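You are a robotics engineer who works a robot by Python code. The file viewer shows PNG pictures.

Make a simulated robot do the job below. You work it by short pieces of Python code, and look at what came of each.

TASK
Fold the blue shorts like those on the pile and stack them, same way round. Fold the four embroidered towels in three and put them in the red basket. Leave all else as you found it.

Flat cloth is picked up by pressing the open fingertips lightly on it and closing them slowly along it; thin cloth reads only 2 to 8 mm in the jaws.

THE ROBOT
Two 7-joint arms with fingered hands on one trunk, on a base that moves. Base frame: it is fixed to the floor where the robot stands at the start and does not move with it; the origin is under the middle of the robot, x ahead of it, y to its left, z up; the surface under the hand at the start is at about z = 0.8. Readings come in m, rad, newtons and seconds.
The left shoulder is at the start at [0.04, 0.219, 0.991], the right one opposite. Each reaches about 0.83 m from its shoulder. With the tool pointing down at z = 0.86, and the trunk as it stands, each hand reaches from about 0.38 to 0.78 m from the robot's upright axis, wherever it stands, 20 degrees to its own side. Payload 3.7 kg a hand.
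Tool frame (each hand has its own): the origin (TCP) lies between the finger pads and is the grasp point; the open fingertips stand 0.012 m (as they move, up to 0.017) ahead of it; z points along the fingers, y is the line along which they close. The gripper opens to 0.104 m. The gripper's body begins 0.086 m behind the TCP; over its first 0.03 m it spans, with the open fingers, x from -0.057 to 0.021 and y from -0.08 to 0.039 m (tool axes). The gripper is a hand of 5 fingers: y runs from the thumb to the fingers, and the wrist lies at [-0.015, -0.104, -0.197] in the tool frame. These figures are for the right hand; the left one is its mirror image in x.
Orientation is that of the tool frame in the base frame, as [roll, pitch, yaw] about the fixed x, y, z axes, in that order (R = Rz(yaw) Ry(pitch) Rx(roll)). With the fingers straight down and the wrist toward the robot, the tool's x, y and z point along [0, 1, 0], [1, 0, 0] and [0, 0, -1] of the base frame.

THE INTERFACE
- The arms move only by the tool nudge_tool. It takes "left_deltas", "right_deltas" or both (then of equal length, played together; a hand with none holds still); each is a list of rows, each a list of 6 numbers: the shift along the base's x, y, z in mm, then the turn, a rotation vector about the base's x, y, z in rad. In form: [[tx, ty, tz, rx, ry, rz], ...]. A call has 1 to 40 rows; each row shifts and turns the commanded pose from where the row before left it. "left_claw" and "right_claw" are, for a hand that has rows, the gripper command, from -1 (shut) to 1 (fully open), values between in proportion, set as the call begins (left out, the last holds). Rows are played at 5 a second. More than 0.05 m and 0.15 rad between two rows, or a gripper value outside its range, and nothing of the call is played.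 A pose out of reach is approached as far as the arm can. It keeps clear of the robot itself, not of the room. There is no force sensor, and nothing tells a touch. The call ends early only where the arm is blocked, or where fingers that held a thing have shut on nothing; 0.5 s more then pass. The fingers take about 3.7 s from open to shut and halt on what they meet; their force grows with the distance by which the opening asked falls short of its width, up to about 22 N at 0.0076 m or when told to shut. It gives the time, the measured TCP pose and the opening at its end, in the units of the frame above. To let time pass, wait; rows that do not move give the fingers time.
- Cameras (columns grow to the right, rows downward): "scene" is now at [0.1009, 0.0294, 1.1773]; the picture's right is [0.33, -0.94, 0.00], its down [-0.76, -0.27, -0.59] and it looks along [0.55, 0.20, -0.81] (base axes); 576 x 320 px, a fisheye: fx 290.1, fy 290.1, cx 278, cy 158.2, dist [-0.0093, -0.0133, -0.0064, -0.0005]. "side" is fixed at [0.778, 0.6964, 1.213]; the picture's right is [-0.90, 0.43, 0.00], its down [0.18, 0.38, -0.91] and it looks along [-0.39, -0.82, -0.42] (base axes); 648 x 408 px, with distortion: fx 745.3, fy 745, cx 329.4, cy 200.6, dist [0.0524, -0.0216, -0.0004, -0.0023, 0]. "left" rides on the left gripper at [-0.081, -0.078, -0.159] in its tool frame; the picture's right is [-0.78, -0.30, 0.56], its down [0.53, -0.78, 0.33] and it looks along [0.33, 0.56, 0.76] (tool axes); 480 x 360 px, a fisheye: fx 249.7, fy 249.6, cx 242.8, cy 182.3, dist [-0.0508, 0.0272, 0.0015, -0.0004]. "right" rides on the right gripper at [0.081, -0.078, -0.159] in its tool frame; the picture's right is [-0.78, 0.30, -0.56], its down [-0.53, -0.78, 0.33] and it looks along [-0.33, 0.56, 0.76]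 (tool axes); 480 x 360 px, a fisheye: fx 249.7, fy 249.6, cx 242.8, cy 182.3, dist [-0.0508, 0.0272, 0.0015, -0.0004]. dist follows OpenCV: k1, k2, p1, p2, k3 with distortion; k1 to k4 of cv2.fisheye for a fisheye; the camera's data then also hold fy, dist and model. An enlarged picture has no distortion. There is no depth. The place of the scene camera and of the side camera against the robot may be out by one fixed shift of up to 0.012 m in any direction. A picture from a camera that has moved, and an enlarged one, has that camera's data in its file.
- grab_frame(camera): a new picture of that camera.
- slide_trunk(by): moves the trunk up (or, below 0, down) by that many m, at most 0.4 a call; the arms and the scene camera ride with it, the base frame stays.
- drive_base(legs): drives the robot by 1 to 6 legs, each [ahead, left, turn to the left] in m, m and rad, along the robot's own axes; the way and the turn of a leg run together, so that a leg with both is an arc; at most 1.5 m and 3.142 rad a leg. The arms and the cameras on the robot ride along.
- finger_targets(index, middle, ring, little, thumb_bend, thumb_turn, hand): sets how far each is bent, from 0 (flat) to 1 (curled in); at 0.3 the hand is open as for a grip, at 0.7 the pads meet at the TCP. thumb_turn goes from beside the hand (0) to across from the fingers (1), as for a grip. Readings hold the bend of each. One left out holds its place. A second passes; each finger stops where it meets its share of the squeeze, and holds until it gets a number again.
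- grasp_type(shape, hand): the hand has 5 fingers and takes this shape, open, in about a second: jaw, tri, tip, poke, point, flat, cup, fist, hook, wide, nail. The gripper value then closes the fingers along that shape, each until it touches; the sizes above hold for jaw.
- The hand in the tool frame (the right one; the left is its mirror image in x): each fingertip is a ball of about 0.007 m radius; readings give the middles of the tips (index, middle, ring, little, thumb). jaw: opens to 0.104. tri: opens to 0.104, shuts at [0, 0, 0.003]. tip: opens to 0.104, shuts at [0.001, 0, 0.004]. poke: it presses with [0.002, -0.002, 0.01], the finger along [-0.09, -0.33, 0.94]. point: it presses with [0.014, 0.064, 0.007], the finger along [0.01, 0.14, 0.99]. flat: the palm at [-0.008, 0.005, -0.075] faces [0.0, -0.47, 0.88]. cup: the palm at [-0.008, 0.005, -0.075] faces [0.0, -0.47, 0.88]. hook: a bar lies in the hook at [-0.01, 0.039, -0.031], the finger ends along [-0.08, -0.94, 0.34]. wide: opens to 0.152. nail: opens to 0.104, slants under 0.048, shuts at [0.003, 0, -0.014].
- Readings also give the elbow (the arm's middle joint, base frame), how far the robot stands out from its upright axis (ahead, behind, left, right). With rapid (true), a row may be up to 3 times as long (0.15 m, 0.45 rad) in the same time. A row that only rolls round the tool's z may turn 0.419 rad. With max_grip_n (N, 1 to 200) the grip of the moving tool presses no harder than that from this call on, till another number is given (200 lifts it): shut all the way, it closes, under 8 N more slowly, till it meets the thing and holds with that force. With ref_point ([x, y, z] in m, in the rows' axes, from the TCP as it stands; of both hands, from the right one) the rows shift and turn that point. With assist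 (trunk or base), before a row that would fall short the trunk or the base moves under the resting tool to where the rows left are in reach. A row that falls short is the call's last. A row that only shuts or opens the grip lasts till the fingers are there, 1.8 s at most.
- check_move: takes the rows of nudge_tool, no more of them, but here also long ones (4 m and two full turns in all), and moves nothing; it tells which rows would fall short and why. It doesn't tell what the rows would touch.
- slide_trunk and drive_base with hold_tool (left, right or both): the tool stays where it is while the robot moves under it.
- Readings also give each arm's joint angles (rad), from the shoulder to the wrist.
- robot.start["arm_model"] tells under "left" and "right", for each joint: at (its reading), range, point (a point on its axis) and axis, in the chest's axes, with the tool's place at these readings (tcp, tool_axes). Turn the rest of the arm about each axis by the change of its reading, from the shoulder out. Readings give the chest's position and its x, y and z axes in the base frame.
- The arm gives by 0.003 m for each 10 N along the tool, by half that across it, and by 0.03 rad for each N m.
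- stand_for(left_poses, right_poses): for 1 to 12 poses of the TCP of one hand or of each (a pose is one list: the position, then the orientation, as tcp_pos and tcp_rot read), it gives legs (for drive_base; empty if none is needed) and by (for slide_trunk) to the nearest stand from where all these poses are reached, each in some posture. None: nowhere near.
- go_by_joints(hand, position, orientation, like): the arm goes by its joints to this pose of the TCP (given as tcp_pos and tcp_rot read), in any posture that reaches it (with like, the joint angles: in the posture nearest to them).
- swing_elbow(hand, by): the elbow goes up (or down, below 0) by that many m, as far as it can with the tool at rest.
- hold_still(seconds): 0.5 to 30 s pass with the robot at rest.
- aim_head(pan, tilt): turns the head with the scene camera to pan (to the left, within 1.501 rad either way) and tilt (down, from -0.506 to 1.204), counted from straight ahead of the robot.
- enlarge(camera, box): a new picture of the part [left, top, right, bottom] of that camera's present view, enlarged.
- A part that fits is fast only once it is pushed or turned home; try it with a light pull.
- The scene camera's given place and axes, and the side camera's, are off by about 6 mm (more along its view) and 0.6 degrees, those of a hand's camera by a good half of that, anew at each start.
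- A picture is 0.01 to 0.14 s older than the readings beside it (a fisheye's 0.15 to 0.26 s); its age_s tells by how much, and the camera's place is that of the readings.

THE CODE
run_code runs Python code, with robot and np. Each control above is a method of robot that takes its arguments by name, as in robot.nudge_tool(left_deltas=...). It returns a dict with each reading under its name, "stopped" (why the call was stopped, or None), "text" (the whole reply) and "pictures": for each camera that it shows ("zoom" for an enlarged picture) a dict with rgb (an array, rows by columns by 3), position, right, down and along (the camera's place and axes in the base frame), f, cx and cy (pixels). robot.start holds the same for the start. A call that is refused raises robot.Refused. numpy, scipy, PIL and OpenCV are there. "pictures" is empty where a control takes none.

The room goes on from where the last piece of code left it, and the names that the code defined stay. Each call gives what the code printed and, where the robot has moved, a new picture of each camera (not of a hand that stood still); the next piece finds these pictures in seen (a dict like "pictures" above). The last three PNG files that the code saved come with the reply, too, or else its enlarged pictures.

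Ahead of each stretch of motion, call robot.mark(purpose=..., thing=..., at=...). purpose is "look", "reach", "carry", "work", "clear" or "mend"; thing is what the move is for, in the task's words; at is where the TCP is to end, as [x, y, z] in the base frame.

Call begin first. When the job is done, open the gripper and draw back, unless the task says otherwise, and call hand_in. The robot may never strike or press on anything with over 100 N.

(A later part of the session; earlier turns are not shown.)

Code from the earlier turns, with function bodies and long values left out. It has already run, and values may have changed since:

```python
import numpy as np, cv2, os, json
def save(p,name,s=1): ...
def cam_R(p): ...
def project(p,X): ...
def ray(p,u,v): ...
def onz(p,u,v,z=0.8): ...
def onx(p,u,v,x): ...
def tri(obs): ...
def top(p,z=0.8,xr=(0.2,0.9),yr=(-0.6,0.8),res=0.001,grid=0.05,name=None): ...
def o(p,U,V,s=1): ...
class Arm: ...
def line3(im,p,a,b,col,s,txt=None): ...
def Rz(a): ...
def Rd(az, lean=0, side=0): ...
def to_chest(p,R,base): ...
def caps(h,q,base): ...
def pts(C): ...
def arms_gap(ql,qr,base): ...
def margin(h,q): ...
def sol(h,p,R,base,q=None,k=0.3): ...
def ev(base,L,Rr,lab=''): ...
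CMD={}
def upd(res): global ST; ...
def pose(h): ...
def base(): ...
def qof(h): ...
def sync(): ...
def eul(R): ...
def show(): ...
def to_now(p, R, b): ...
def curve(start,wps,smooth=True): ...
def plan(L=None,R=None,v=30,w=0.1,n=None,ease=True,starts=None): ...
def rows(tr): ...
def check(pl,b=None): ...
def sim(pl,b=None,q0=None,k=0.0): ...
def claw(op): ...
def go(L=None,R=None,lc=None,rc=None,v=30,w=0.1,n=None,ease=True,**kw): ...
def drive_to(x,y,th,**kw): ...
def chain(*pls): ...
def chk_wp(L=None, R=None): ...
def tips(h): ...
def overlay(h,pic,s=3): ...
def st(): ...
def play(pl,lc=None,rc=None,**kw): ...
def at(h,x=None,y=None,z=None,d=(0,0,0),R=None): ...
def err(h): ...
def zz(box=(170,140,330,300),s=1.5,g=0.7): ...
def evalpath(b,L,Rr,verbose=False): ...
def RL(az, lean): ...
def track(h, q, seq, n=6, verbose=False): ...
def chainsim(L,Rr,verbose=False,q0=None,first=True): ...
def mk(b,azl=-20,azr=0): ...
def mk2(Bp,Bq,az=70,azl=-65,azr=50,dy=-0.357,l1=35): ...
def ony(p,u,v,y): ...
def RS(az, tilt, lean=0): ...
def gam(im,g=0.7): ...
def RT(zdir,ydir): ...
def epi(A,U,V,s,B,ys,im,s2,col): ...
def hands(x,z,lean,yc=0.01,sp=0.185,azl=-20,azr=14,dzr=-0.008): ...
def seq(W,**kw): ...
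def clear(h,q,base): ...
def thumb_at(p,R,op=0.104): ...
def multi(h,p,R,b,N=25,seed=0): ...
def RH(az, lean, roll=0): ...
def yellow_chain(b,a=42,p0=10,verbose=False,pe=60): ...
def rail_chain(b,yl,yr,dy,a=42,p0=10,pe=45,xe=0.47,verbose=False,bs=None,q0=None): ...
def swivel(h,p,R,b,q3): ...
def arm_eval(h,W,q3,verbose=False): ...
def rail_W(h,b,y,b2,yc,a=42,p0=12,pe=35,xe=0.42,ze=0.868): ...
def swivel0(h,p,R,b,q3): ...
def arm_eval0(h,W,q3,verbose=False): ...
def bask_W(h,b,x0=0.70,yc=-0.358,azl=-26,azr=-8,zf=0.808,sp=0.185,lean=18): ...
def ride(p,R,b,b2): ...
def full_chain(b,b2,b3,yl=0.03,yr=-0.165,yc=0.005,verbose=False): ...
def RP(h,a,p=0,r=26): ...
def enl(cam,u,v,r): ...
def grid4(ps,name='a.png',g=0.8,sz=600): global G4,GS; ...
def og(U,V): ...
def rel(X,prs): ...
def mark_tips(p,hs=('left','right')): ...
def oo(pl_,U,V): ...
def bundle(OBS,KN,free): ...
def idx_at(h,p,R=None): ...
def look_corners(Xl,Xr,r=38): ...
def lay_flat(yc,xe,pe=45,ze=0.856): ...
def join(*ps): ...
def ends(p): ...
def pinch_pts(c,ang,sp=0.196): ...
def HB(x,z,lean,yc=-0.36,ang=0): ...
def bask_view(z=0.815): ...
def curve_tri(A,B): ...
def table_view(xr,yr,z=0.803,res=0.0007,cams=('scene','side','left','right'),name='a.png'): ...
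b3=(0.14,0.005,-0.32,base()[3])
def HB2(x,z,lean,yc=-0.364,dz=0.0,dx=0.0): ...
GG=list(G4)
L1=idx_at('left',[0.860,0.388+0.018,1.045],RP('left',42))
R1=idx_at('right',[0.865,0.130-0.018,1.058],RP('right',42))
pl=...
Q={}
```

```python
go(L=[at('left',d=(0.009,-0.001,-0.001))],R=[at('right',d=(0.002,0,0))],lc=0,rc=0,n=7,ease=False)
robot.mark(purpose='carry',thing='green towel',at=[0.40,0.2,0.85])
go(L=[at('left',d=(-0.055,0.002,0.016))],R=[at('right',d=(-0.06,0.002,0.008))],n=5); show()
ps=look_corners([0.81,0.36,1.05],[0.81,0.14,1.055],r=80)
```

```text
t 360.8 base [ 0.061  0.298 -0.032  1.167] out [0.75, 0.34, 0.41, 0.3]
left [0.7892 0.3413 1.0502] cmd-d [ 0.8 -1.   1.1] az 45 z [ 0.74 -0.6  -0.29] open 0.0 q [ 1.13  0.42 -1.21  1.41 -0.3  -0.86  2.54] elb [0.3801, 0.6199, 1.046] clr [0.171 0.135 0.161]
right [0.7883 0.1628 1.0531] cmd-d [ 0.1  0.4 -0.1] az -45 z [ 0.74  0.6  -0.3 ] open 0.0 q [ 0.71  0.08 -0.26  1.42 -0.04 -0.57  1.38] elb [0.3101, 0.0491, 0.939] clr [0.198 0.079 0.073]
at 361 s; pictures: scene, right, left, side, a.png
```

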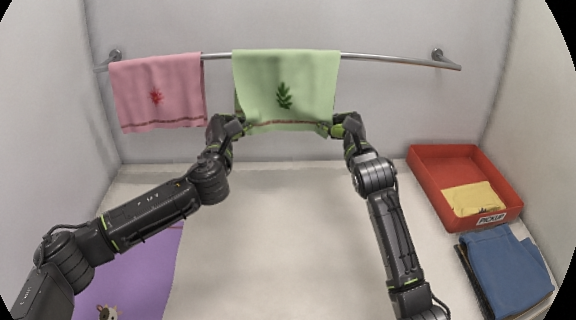

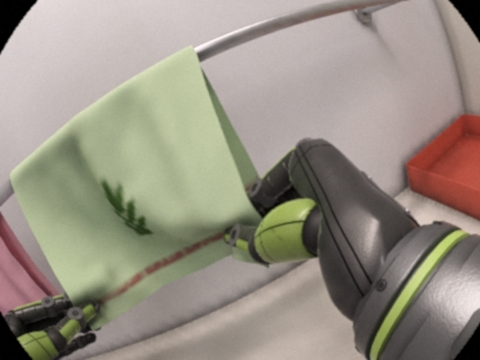

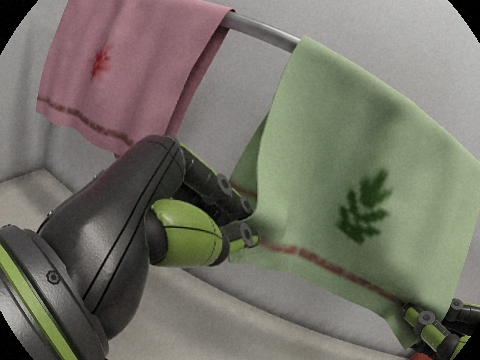

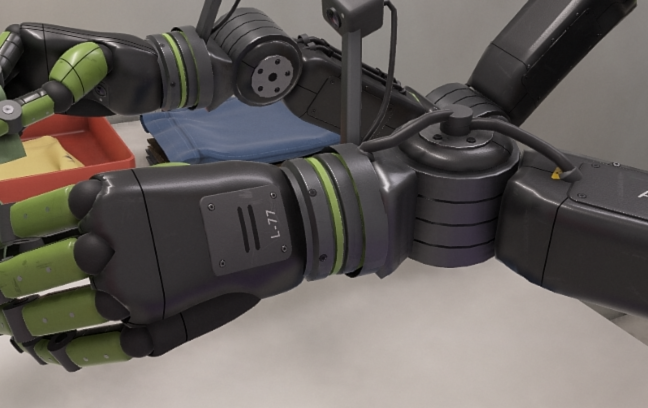

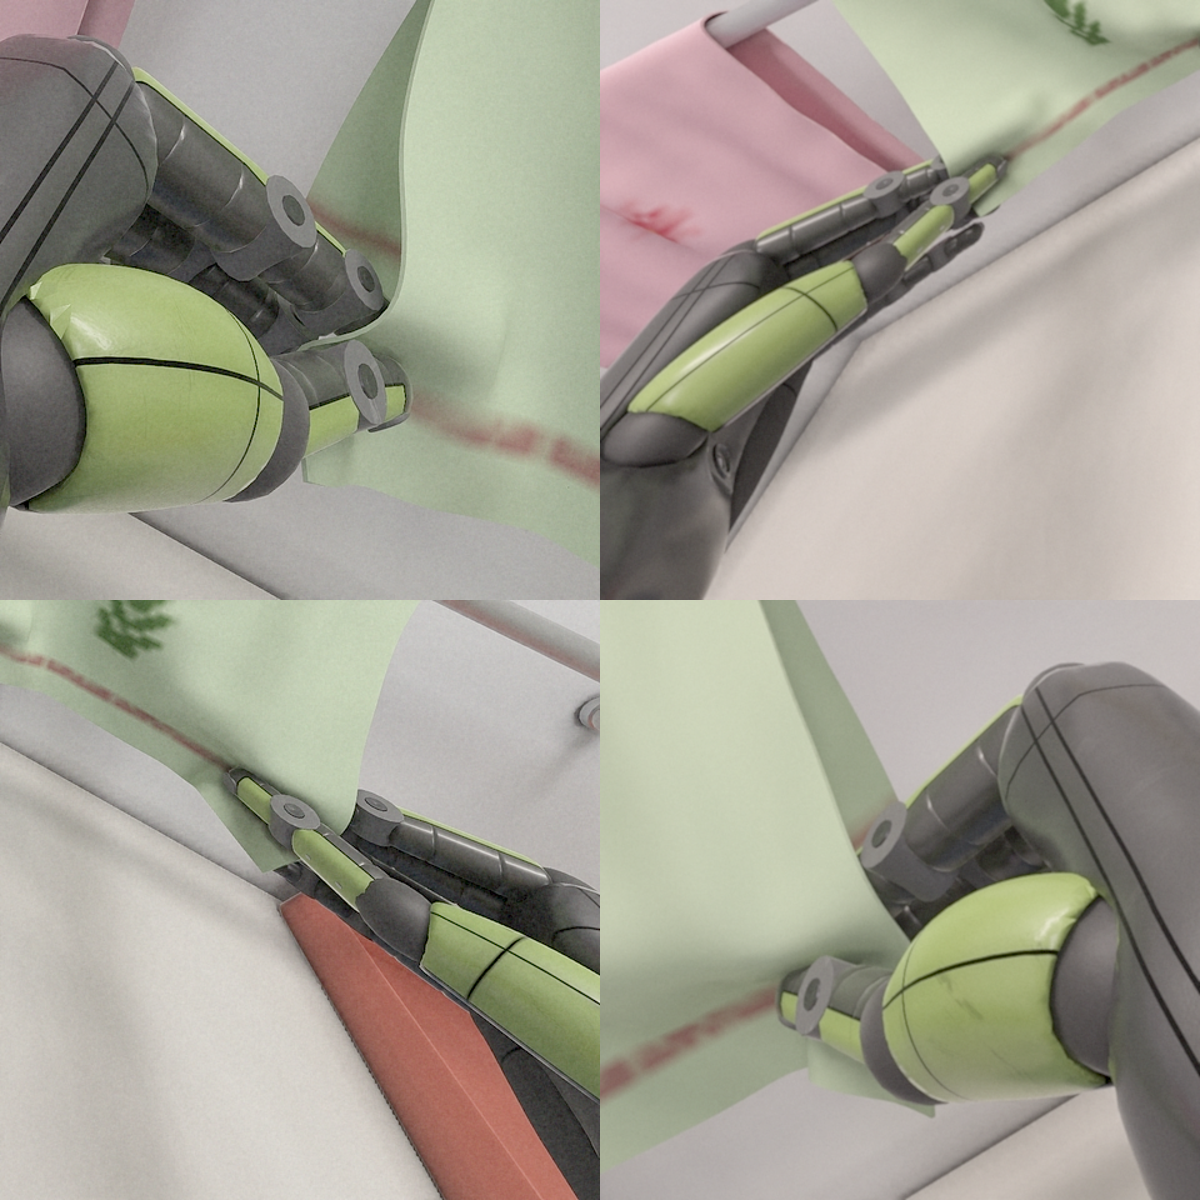

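```python
drive_to(-0.097,0.275,-0.032); upd(robot.aim_head(pan=0.0,tilt=0.78)); show()
```

```text
t 364.2 base [-0.094  0.275 -0.037  1.167] out [0.75, 0.34, 0.41, 0.3]
left [0.6334 0.3165 1.0507] cmd-d [ 0.4 -0.1  0. ] az 45 z [ 0.74 -0.6  -0.29] open 0.0 q [ 1.13  0.42 -1.21  1.41 -0.3  -0.86  2.54] elb [0.2249, 0.596, 1.0463] clr [0.196 0.184 0.161]
right [0.6326 0.1381 1.0531] cmd-d [0.3 0.3 0.2] az -45 z [ 0.74  0.6  -0.3 ] open 0.0 q [ 0.71  0.08 -0.26  1.42 -0.04 -0.57  1.38] elb [0.154, 0.0249, 0.9389] clr [0.354 0.126 0.073]
at 364 s; pictures: scene, right, left, side
```

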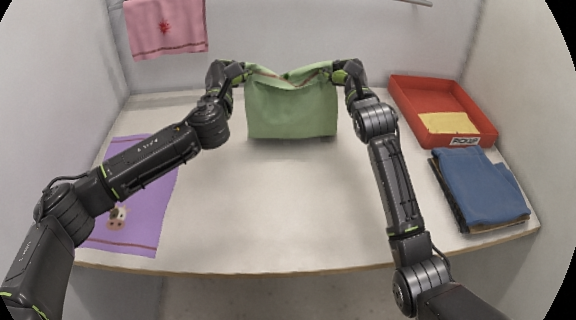

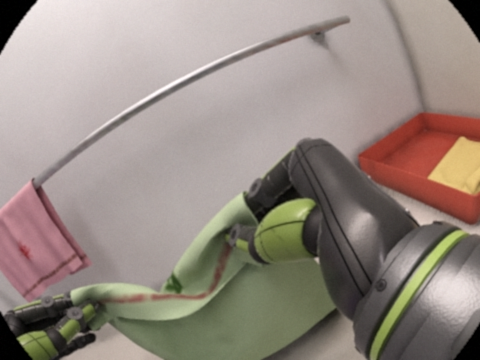

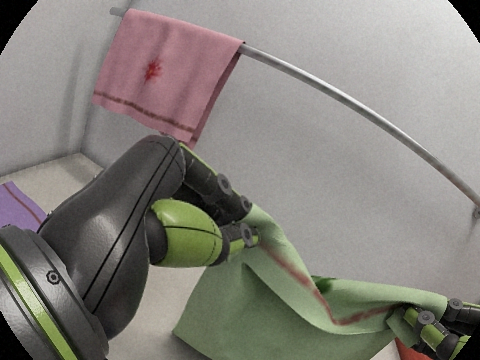

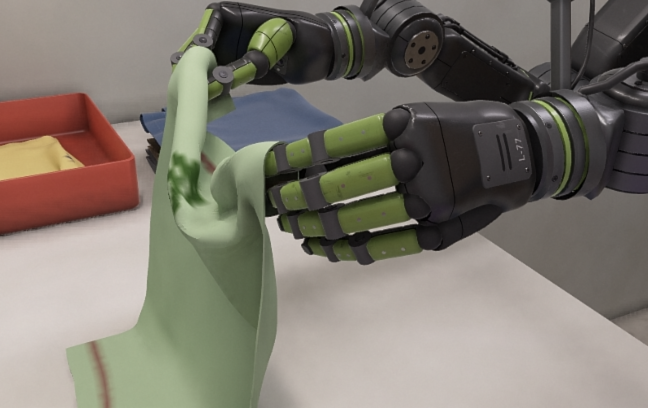

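```python
print(np.round(onz(seen['side'],67,349,0.803),3))
def lay_rail(yc,sp,xe=0.36):
    W={h:[([0.59,yc+s*(sp/2-0.004),1.03],RP(h,42,12)),([0.48,yc+s*sp/2,0.94],RP(h,42,38)),([xe,yc+s*sp/2,0.84],RP(h,42,64))] for h,s in (('left',1),('right',-1))}
    return plan(L=W['left'],R=W['right'],v=24)
pl=lay_rail(0.227,0.198); sim(pl); print(check(pl)); play(pl); show()
```

```text
[0.75  0.084 0.803]
 sim left maxerr 0.000 minclr(wall,tab,chest) [0.133 0.095 0.138] margin 0.46 qend [ 0.94  0.64 -1.26  2.    0.7  -1.49  2.38]
 sim right maxerr 0.000 minclr(wall,tab,chest) [0.353 0.095 0.073] margin 0.20 qend [ 0.3   0.2  -0.26  2.01  0.26 -1.81  1.43]
 gap 0.140
every row is in reach
t 368.8 base [-0.096  0.275 -0.037  1.166] out [0.5, 0.34, 0.46, 0.38]
left [0.3601 0.3269 0.8397] cmd-d [ 0.1  0.9 -0.3] az 49 z [ 0.06 -0.6  -0.8 ] open 0.0 q [ 0.94  0.64 -1.26  2.    0.7  -1.49  2.39] elb [0.175, 0.6571, 1.0151] clr [0.134 0.097 0.139]
right [0.3599 0.128  0.84  ] cmd-d [-0.1  0.   0. ] az -49 z [ 0.07  0.6  -0.8 ] open 0.0 q [ 0.34  0.33 -0.36  2.01  0.37 -1.76  1.57] elb [0.0501, -0.046, 0.8888] clr [0.458 0.097 0.114]
at 369 s; pictures: scene, right, left, side
```

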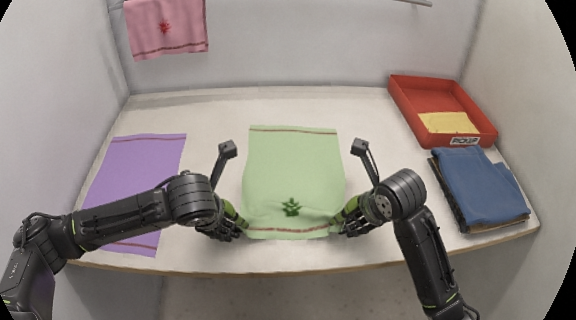

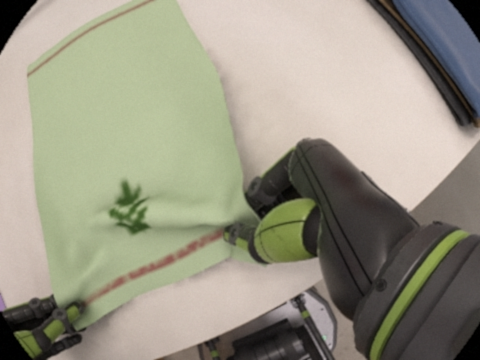

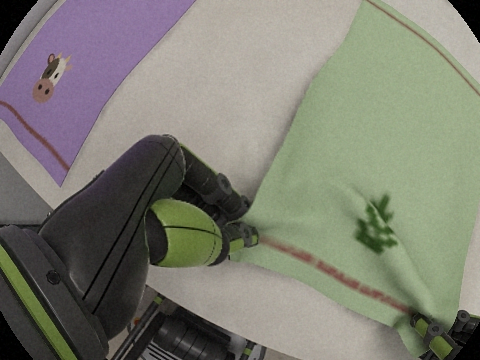

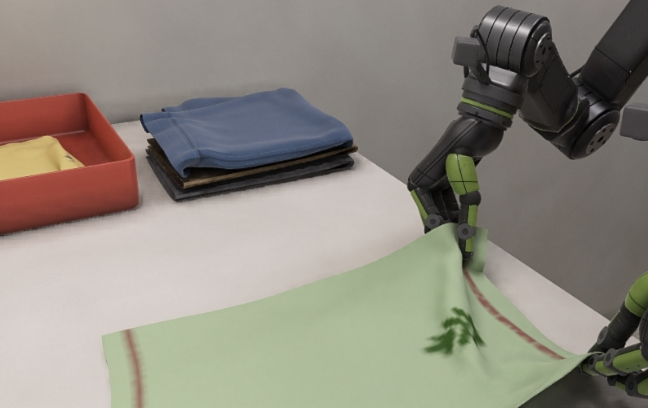

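```python
def release_rail(name):
    robot.mark(purpose='clear',thing=name,at=(CMD['left'][0]+[0.02,0.035,0.05]).round(3).tolist())
    W={h:[at(h,d=(-0.007,s*0.002,-0.002),R=RP(h,42,66)),at(h,d=(-0.022,s*0.017,-0.002),R=RP(h,42,68)),at(h,d=(-0.028,s*0.034,0.008),R=RP(h,42,66)),at(h,d=(0.015,s*0.036,0.05),R=RP(h,34,62,42))] for h,s in (('left',1),('right',-1))}
    p1=plan(L=W['left'][:1],R=W['right'][:1],n=4,ease=False)
    p2=plan(L=W['left'][1:],R=W['right'][1:],v=17,starts=ends(p1))
    pl=join(p1,p2); sim(pl); return pl
pl=release_rail('green towel'); play(pl,lc=0.05,rc=0.05); show()
table_view((0.27,0.79),(0.03,0.43),res=0.0009)
```

```text
sim left maxerr 0.000 minclr(wall,tab,chest) [0.101 0.094 0.116] margin 0.38 qend [ 1.1   0.69 -1.3   2.06  0.72 -1.61  2.14]
 sim right maxerr 0.000 minclr(wall,tab,chest) [0.425 0.094 0.112] margin 0.17 qend [ 0.49  0.44 -0.43  2.06  0.38 -1.83  1.38]
 gap 0.144
t 371.9 base [-0.096  0.275 -0.037  1.167] out [0.53, 0.34, 0.48, 0.42]
left [0.3752 0.3617 0.889 ] cmd-d [ 0.2 -0.3 -1. ] az 39 z [ 0.06 -0.42 -0.91] open 0.05 q [ 1.1   0.68 -1.3   2.06  0.72 -1.61  2.14] elb [0.1889, 0.6688, 1.055] clr [0.123 0.15  0.141]
right [0.3746 0.0916 0.8907] cmd-d [-0.4 -0.4  0.7] az -39 z [ 0.06  0.42 -0.91] open 0.0493 q [ 0.49  0.45 -0.42  2.07  0.39 -1.82  1.38] elb [0.0808, -0.082, 0.921] clr [0.422 0.152 0.143]
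at 372 s; pictures: scene, right, left, side, a.png
```

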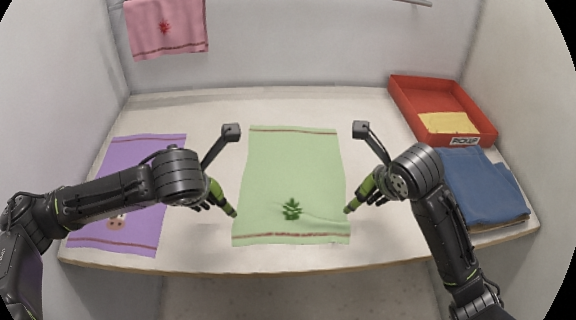

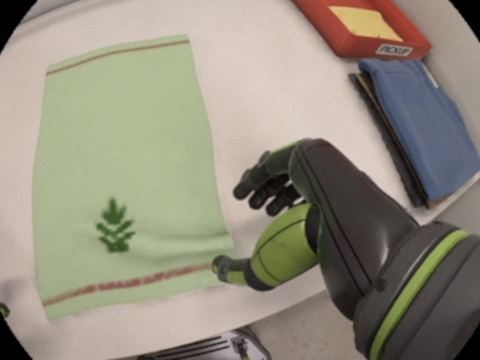

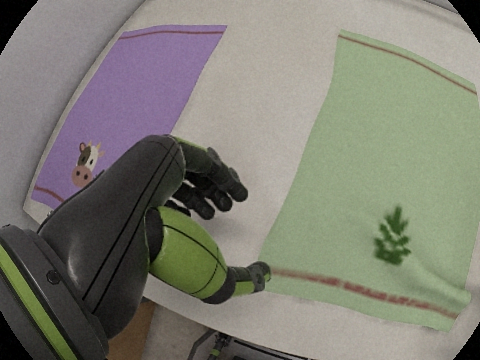

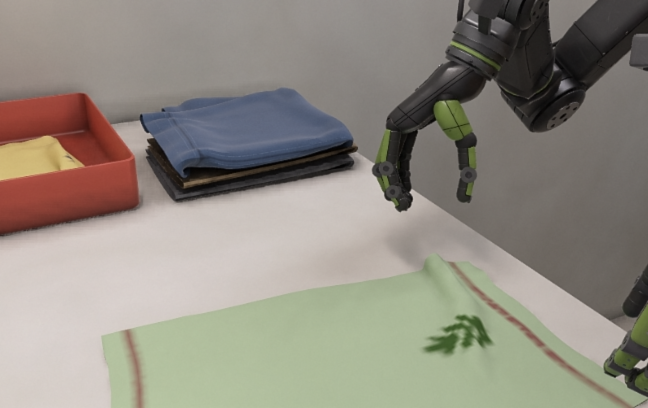

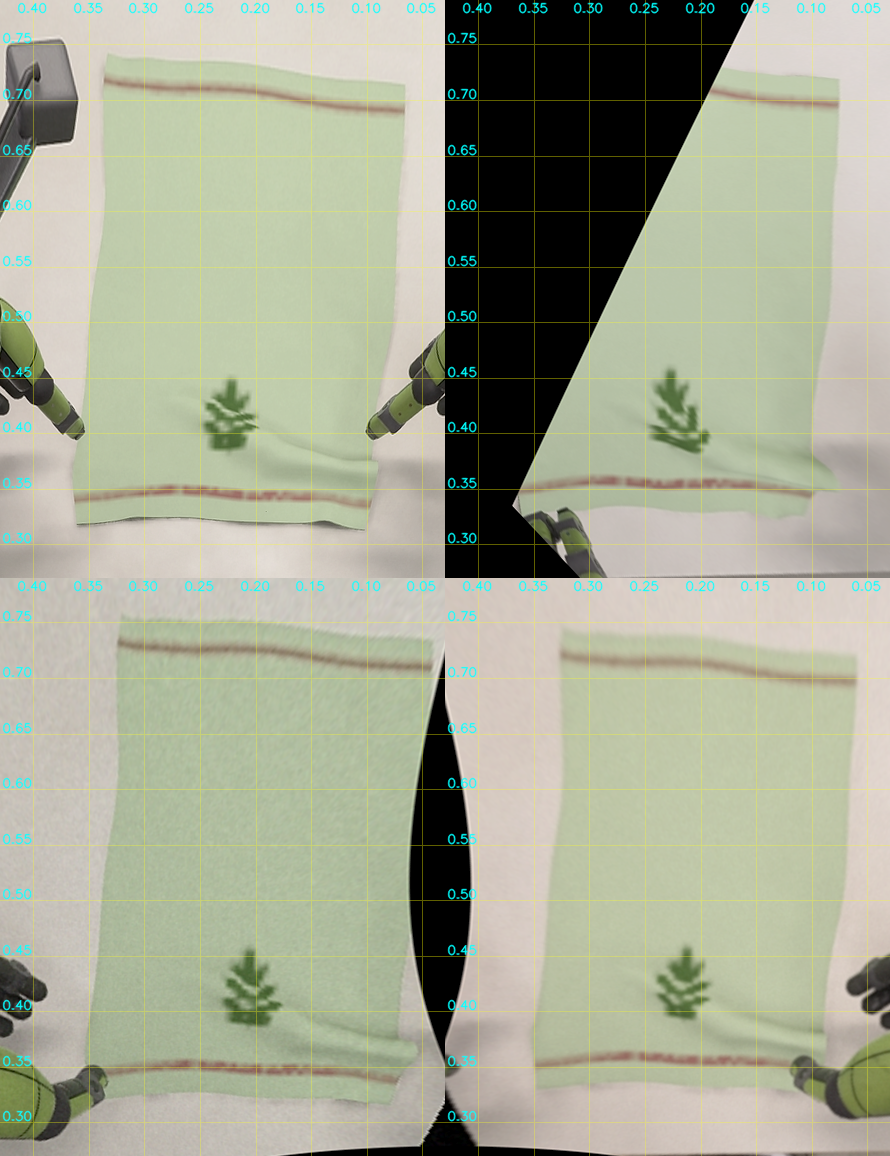

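```python
def to_pleat(c,ang,name,zl=0.8115,zr=0.8095,azl=-10,azr=9,sp=0.2,op=0.043):
    pL,pR=pinch_pts(c,ang,sp)
    W={h:[([p[0]-0.02,p[1]+s*0.018,0.868],Rd(az+ang+s*14,0)),([p[0],p[1],0.833],Rd(az+ang)),([p[0],p[1],z],Rd(az+ang))] for h,s,p,az,z in (('left',1,pL,azl,zl),('right',-1,pR,azr,zr))}
    pl=plan(L=W['left'],R=W['right'],v=18,w=0.13); sim(pl); print(len(pl['left'][0]),check(pl))
    robot.mark(purpose='reach',thing=name,at=[*pL.round(3).tolist(),zl]); return pl
pl=to_pleat((0.452,0.214),-5,'green towel'); play(pl,lc=0.043,rc=0.043); show(); zz()
```

```text
sim left maxerr 0.000 minclr(wall,tab,chest) [0.121 0.077 0.142] margin 0.40 qend [ 1.21  0.48 -1.57  1.56  0.68 -1.03  1.09]
 sim right maxerr 0.000 minclr(wall,tab,chest) [0.413 0.075 0.142] margin 0.19 qend [ 0.66  0.49 -0.79  1.68  0.41 -1.3   0.67]
 gap 0.006
14 every row is in reach
t 374.9 base [-0.096  0.274 -0.037  1.167] out [0.62, 0.34, 0.41, 0.43]
left [0.461  0.3136 0.8134] cmd-d [ 0.3 -0.   1.9] az -15 z [ 0. -0. -1.] open 0.0441 q [ 1.21  0.48 -1.57  1.56  0.67 -1.04  1.09] elb [0.2259, 0.6109, 1.065] clr [0.182 0.08  0.172]
right [0.443  0.1143 0.8116] cmd-d [-0.3 -0.1  2.1] az 4 z [ 0.  0. -1.] open 0.0427 q [ 0.65  0.49 -0.77  1.69  0.4  -1.31  0.66] elb [0.1151, -0.088, 0.9479] clr [0.415 0.078 0.152]
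at 375 s; pictures: scene, right, left, side, a.png
```

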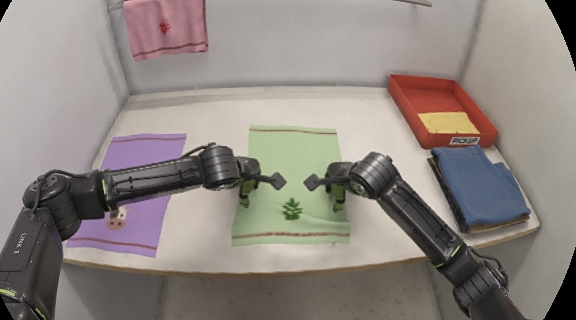

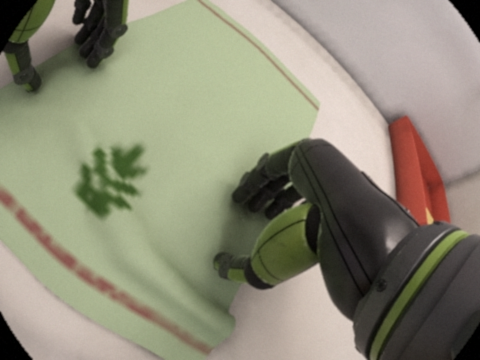

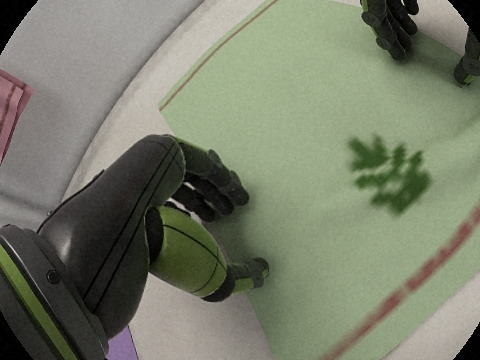

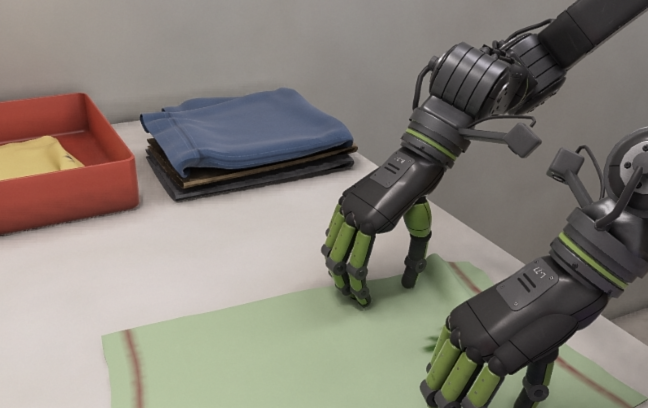

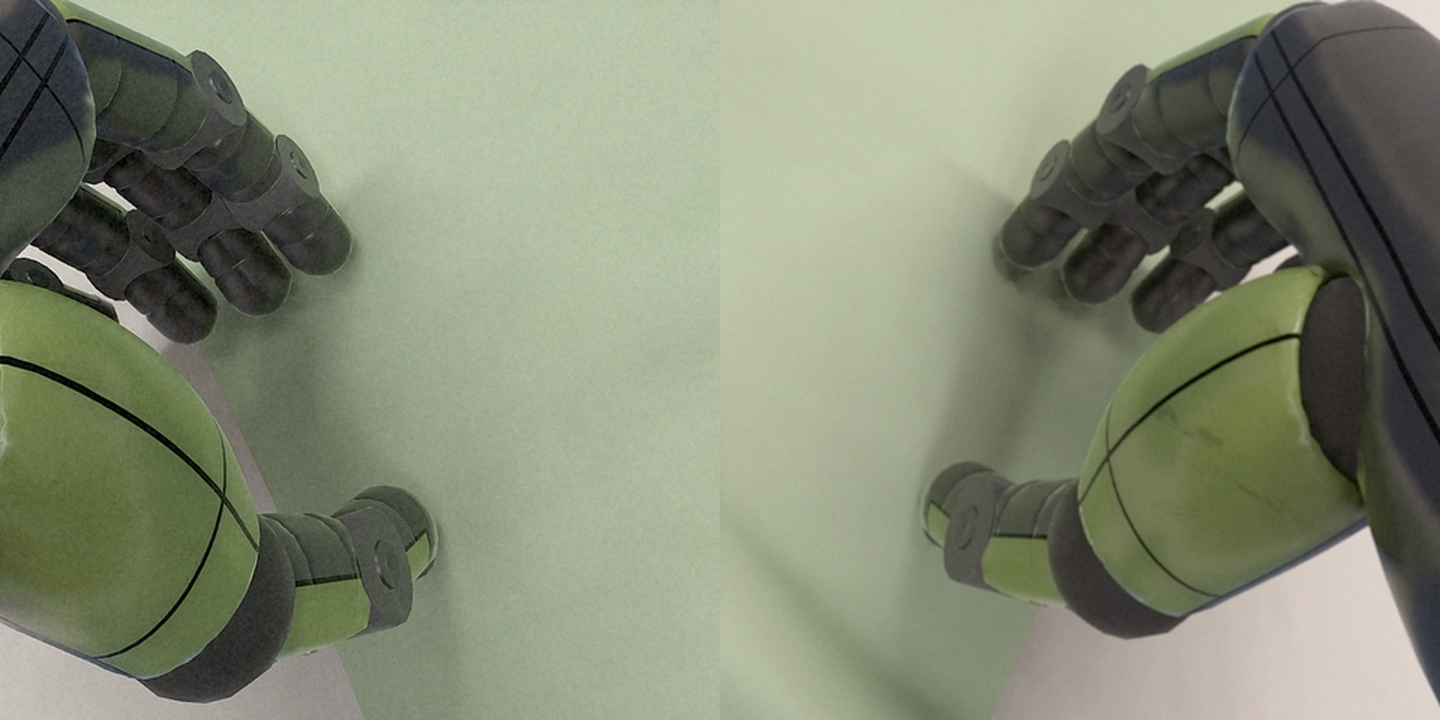

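```python
go(L=[at('left',d=(0,-0.001,-0.0003))],R=[at('right',d=(0,0.001,-0.0002))],lc=0,rc=0,n=9,ease=False); show(); zz()
```

```text
t 378.6 base [-0.097  0.275 -0.037  1.167] out [0.6, 0.34, 0.41, 0.43]
left [0.4607 0.3126 0.8139] cmd-d [-0.  -0.   2.7] az -15 z [ 0. -0. -1.] open 0.0 q [ 1.21  0.48 -1.57  1.56  0.68 -1.04  1.09] elb [0.2269, 0.61, 1.0649] clr [0.182 0.08  0.172]
right [0.4431 0.1151 0.8123] cmd-d [-0.2 -0.3  3. ] az 4 z [ 0.  0. -1.] open 0.0 q [ 0.65  0.48 -0.77  1.69  0.4  -1.31  0.65] elb [0.115, -0.0868, 0.948] clr [0.416 0.079 0.152]
at 379 s; pictures: scene, right, left, side, a.png
```

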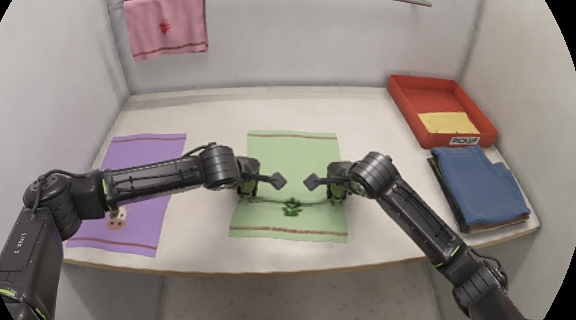

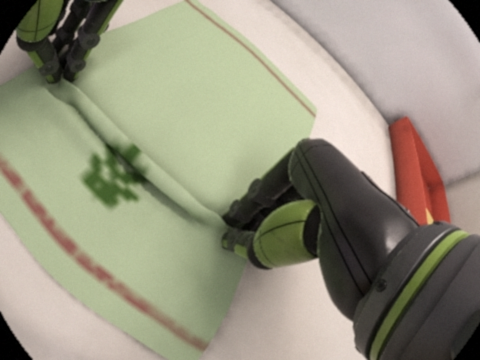

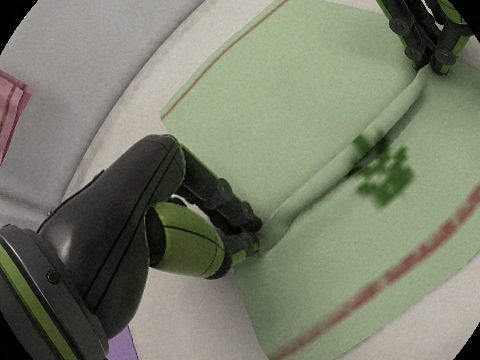

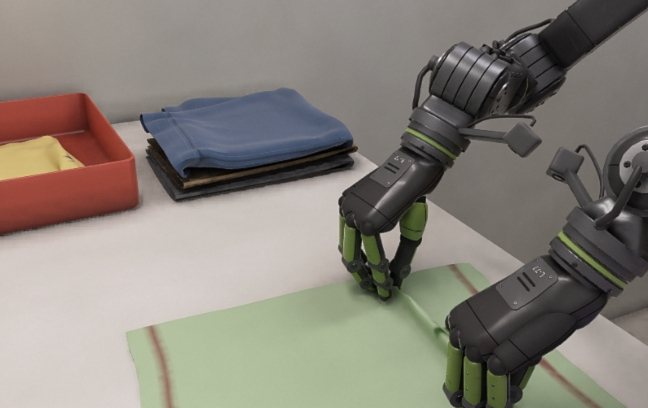

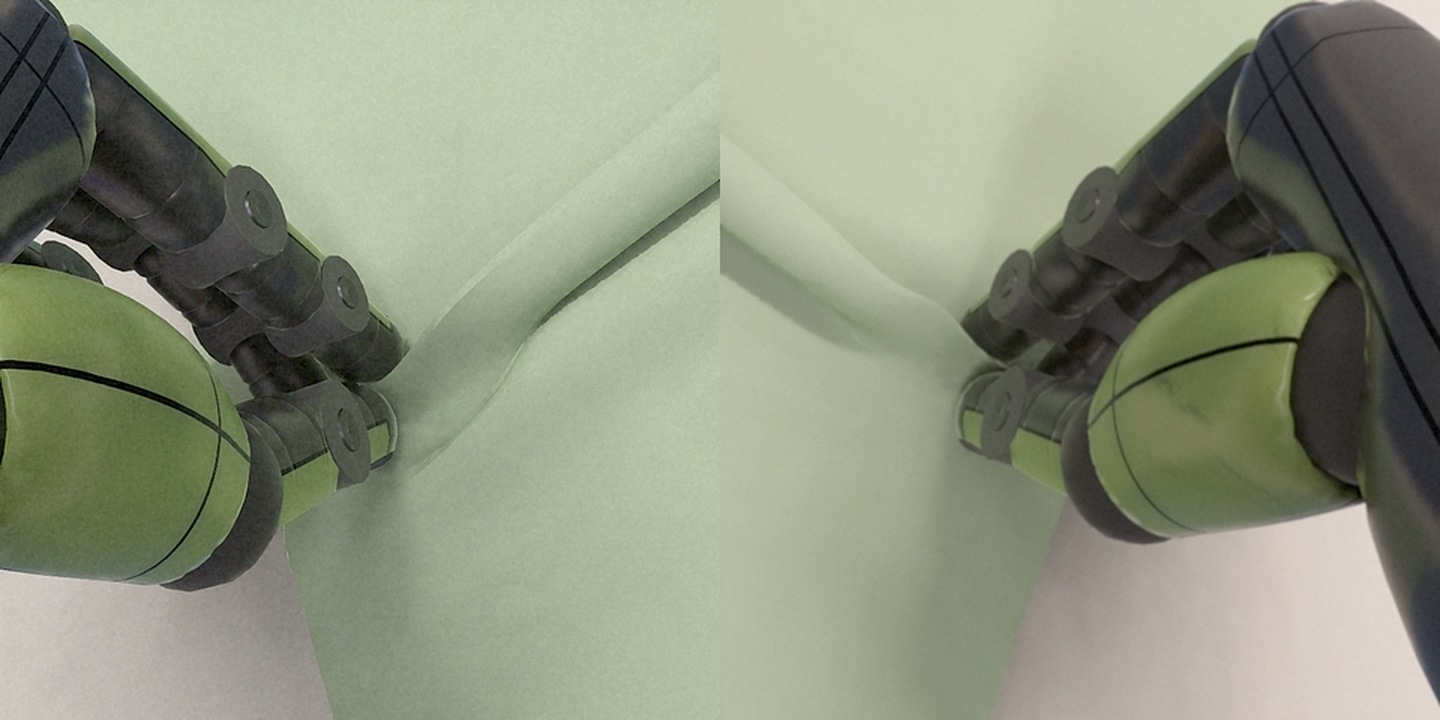

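```python
robot.mark(purpose='carry',thing='green towel',at=[0.72,-0.27,0.835])
go(L=[at('left',d=(0,-0.001,0.034))],R=[at('right',d=(0,0.001,0.036))],n=4); show()
grid4([enl('left',255,235,60),enl('right',225,230,60),enl('right',60,80,60),enl('left',420,65,60)],g=0.7)
```

```text
t 380.8 base [-0.095  0.275 -0.037  1.166] out [0.6, 0.34, 0.42, 0.44]
left [0.4611 0.3118 0.8451] cmd-d [ 0.4  0.2 -0.1] az -15 z [ 0. -0. -1.] open 0.0 q [ 1.26  0.49 -1.54  1.61  0.73 -1.1   1.07] elb [0.2301, 0.6141, 1.0789] clr [0.178 0.113 0.176]
right [0.4432 0.116  0.8462] cmd-d [-0.1 -0.4  0.9] az 4 z [ 0.  0. -1.] open 0.0 q [ 0.71  0.5  -0.76  1.75  0.45 -1.4   0.67] elb [0.1258, -0.092, 0.9599] clr [0.411 0.114 0.157]
at 381 s; pictures: scene, right, left, side, a.png
```

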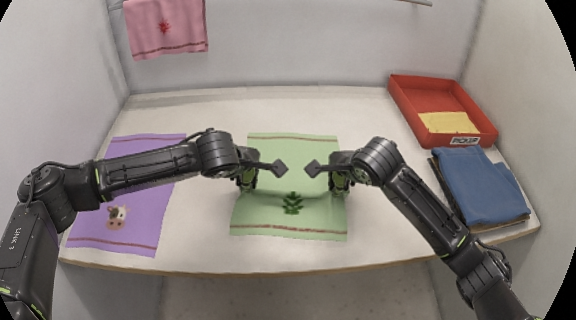

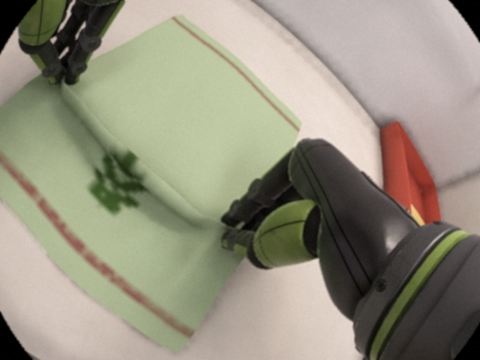

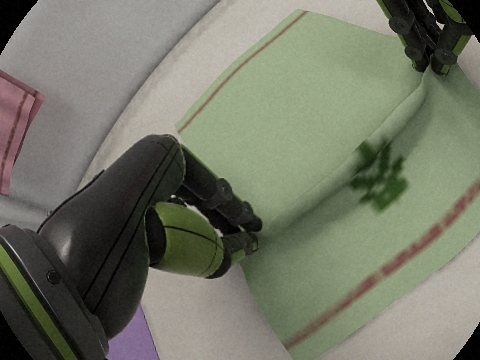

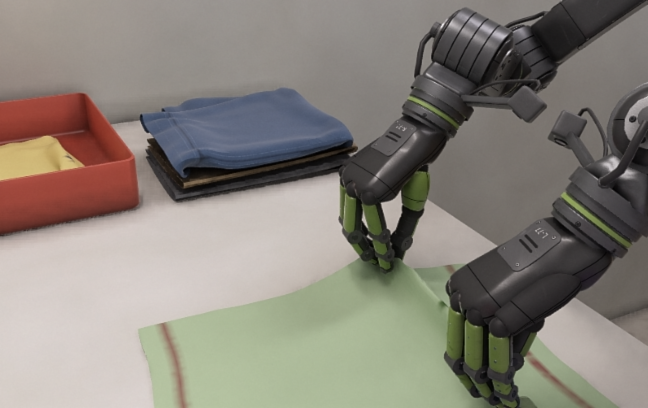

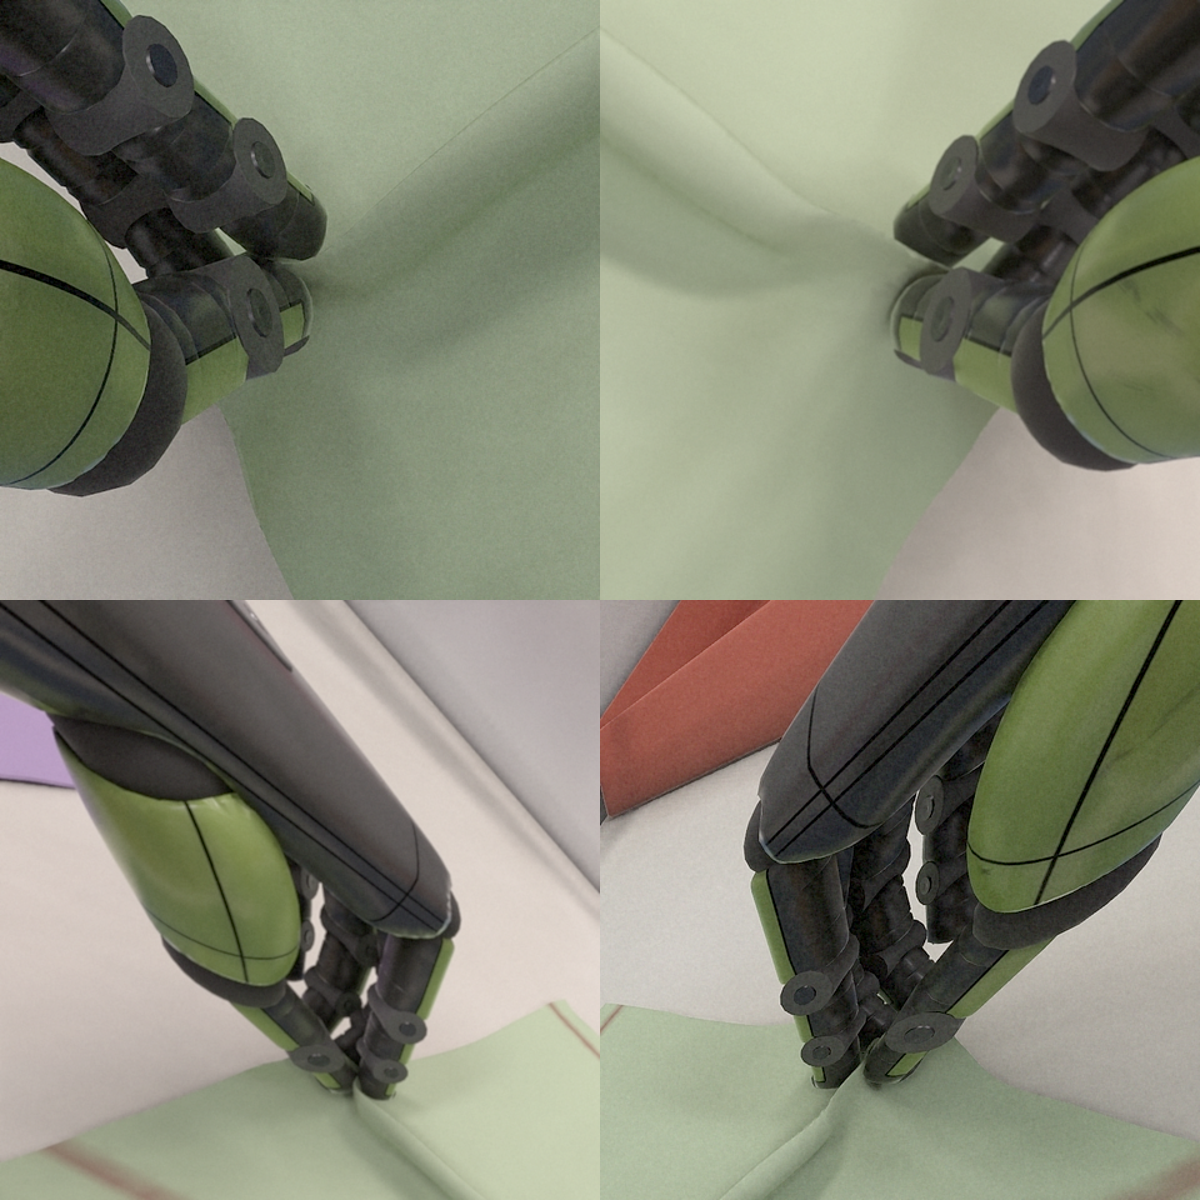

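```python
SP=0.194; AZL,AZR=-20,-5
def carry_plan(c,ang,ztop=1.185,yc=-0.368):
    global AZL,AZR
    cl,cr=[ride(*x,b3,base())[:2] for x in HB(0.67,ztop,22,yc)]
    ce=(cl[0]+cr[0])/2; ae=np.degrees(base()[2]-b3[2]); sv=(AZL,AZR)
    AZL,AZR=-14,4; m=HB(c[0]+0.035,0.99,8,c[1]-0.01,ang+2)
    AZL,AZR=-17,0; m2=HB(c[0]*.3+ce[0]*.7,1.125,16,c[1]*.6+ce[1]*.4,ang*.55+ae*.45); AZL,AZR=sv
    pl=plan(L=[m[0],m2[0],cl],R=[m[1],m2[1],cr],v=26); Q=sim(pl); print(len(pl['left'][0]),check(pl))
    Wb=[HB(0.67,ztop,22,yc),HB(0.69,1.09,20,yc),HB(0.84,0.95,32,yc),HB(0.72,0.83,14,yc)]
    print(chainsim([(*cl,base())]+[(*w[0],b3) for w in Wb],[(*cr,base())]+[(*w[1],b3) for w in Wb],q0=Q,first=False)[0])
    return pl
b3=(0.14,0.005,-0.32,base()[3])
pl=carry_plan((0.452,0.214),-5)
```

```text
sim left maxerr 0.000 minclr(wall,tab,chest) [0.176 0.11  0.094] margin 0.32 qend [ 1.86 -0.08 -1.4   1.21  0.8  -1.57  1.14]
 sim right maxerr 0.000 minclr(wall,tab,chest) [0.376 0.11  0.155] margin 0.38 qend [ 1.29  0.6  -0.42  1.39  0.88 -1.42  0.1 ]
 gap 0.006
20 every row is in reach
[0.    0.136 0.019 0.089 0.2   0.    0.014 0.017 0.14  0.379 0.01 ]
at 381 s; pictures: scene, side
```

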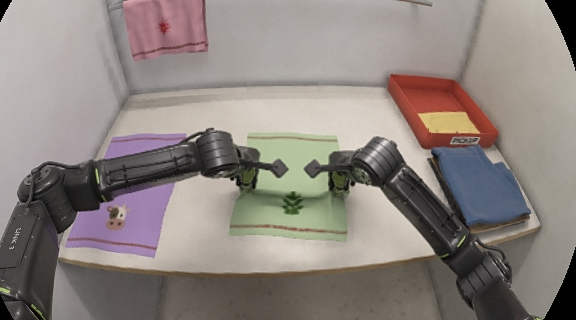

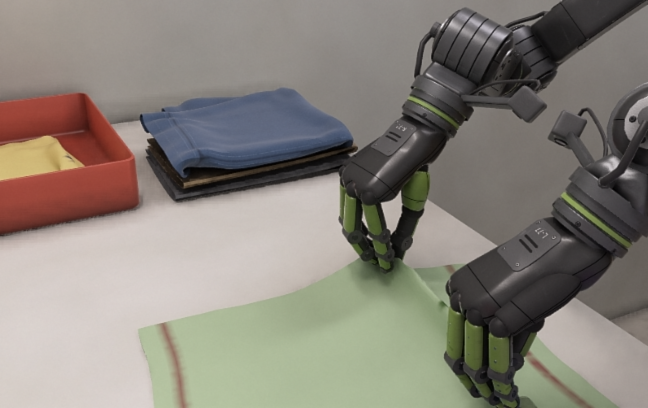

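```python
play(pl); show()
grid4([enl('left',350,240,115),enl('right',110,230,115),enl('scene',360,95,85),enl('side',330,200,200)],g=0.7)
```

```text
t 385.7 base [-0.094  0.273 -0.037  1.166] out [0.69, 0.34, 0.27, 0.47]
left [0.4914 0.1582 1.1846] cmd-d [ 0.1  0.6 -0.4] az -5 z [ 0.36  0.1  -0.93] open 0.0 q [ 1.91 -0.07 -1.46  1.23  0.86 -1.54  1.18] elb [0.2449, 0.441, 1.273] clr [0.301 0.347 0.093]
right [ 0.5454 -0.0285  1.1859] cmd-d [-0.1  0.2  0.9] az 11 z [ 0.36  0.11 -0.93] open 0.0 q [ 1.29  0.6  -0.41  1.4   0.88 -1.42  0.11] elb [0.1889, -0.1281, 1.1121] clr [0.373 0.206 0.204]
at 387 s; pictures: scene, right, left, side, a.png
```

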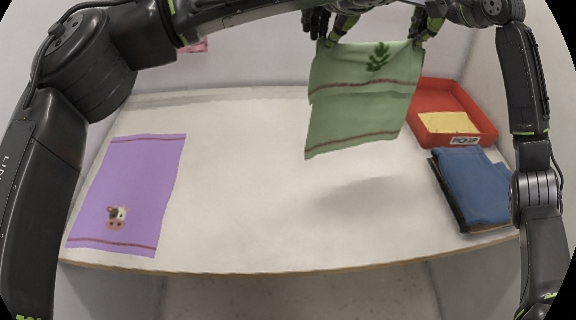

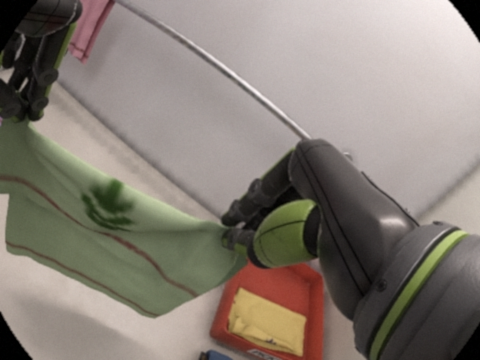

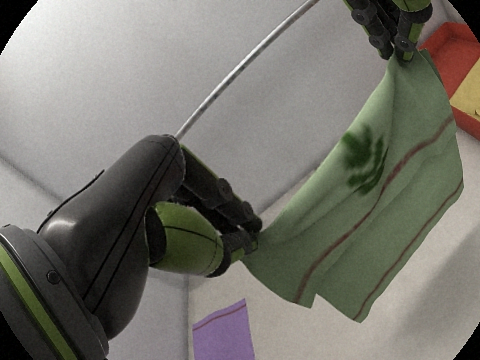

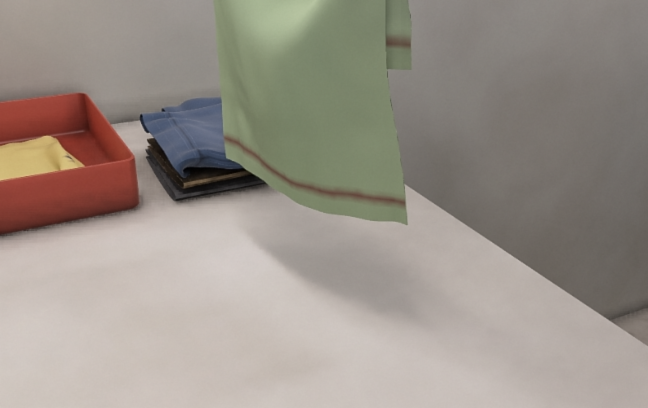

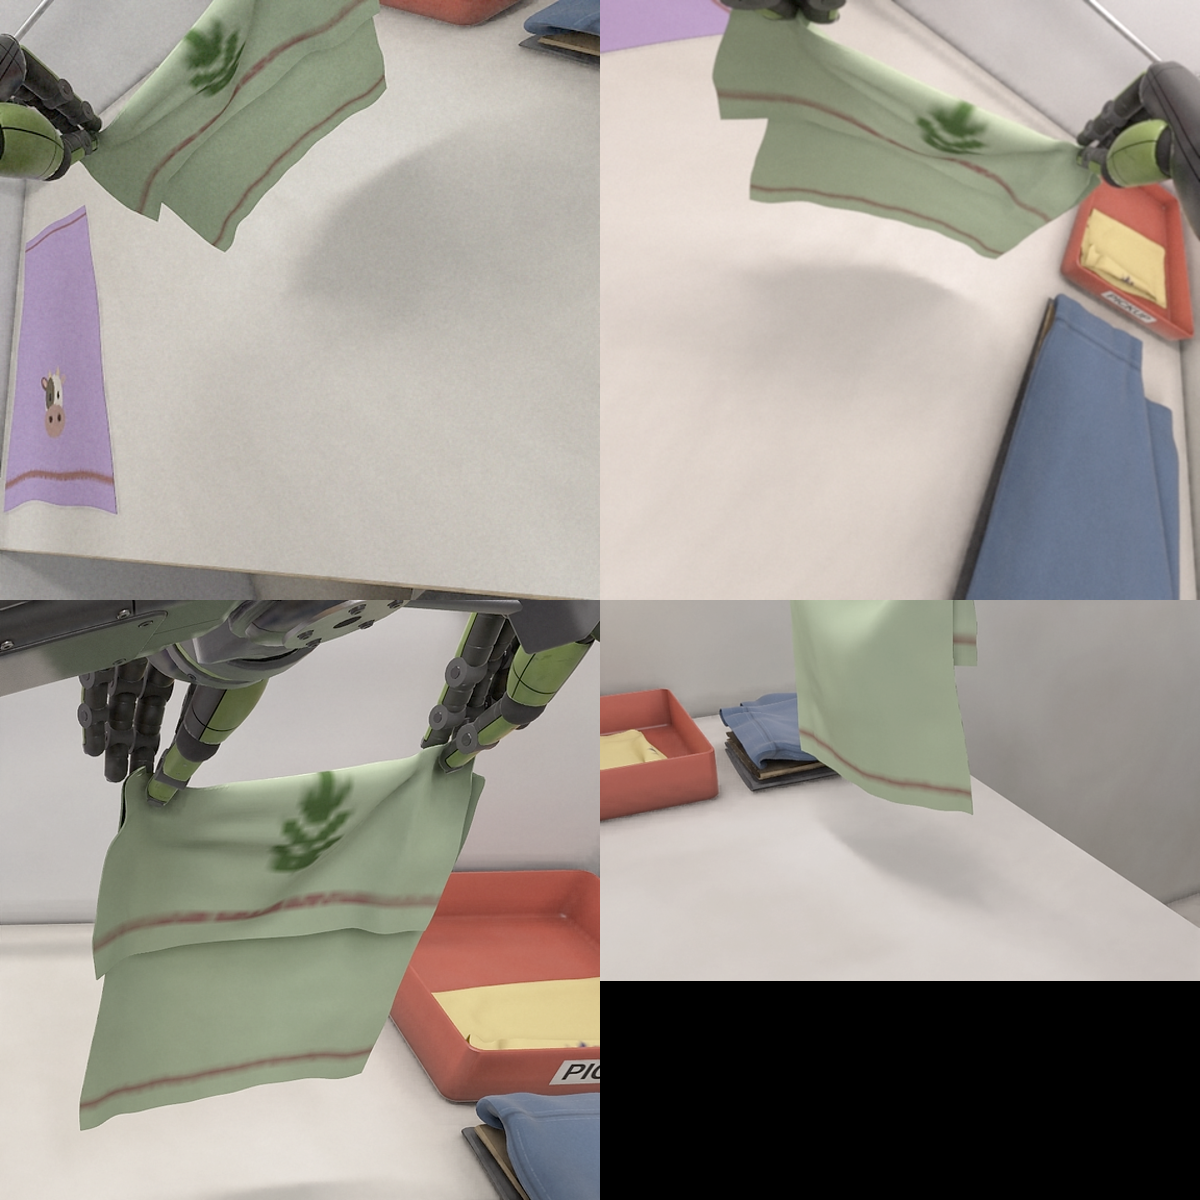

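```python
for n,uvs in [('B left',[(222,251),(751,198),(81,1130),(972,814)]),('B right',[(385,88),(998,258),(361,1072),(800,750)]),('A left',[(157,221),(721,119),(97,978),(977,665)]),('A right',[(379,12),(428,931),(1030,231)])]:
    X,e=tri([og(*uv) for uv in uvs]); print(n,np.round(X,3),e,'below',round(1.185-X[2],3))
drive_to(*b3[:3]); show()
```

```text
B left [0.468 0.194 0.917] [0.0075, 0.008, 0.0031, 0.0039] below 0.268
B right [ 0.547 -0.064  0.903] [0.0066, 0.0032, 0.0036, 0.0017] below 0.282
A left [0.469 0.193 1.058] [0.0055, 0.0057, 0.0035, 0.0037] below 0.127
A right [ 0.521 -0.052  1.064] [0.0086, 0.0029, 0.0075] below 0.121
t 389.3 base [ 0.152  0.005 -0.318  1.167] out [0.69, 0.34, 0.27, 0.47]
left [ 0.6821 -0.2682  1.1834] cmd-d [0. 0. 0.] az -21 z [ 0.37  0.   -0.93] open 0.0 q [ 1.91 -0.07 -1.46  1.22  0.87 -1.54  1.18] elb [0.523, 0.0731, 1.2729] clr [0.219 0.157 0.092]
right [ 0.6819 -0.4624  1.1844] cmd-d [0. 0. 0.] az -5 z [ 0.38  0.   -0.93] open 0.0 q [ 1.29  0.61 -0.41  1.41  0.88 -1.42  0.11] elb [0.311, -0.4571, 1.1121] clr [0.016 0.177 0.204]
at 389 s; pictures: scene, right, left, side
```

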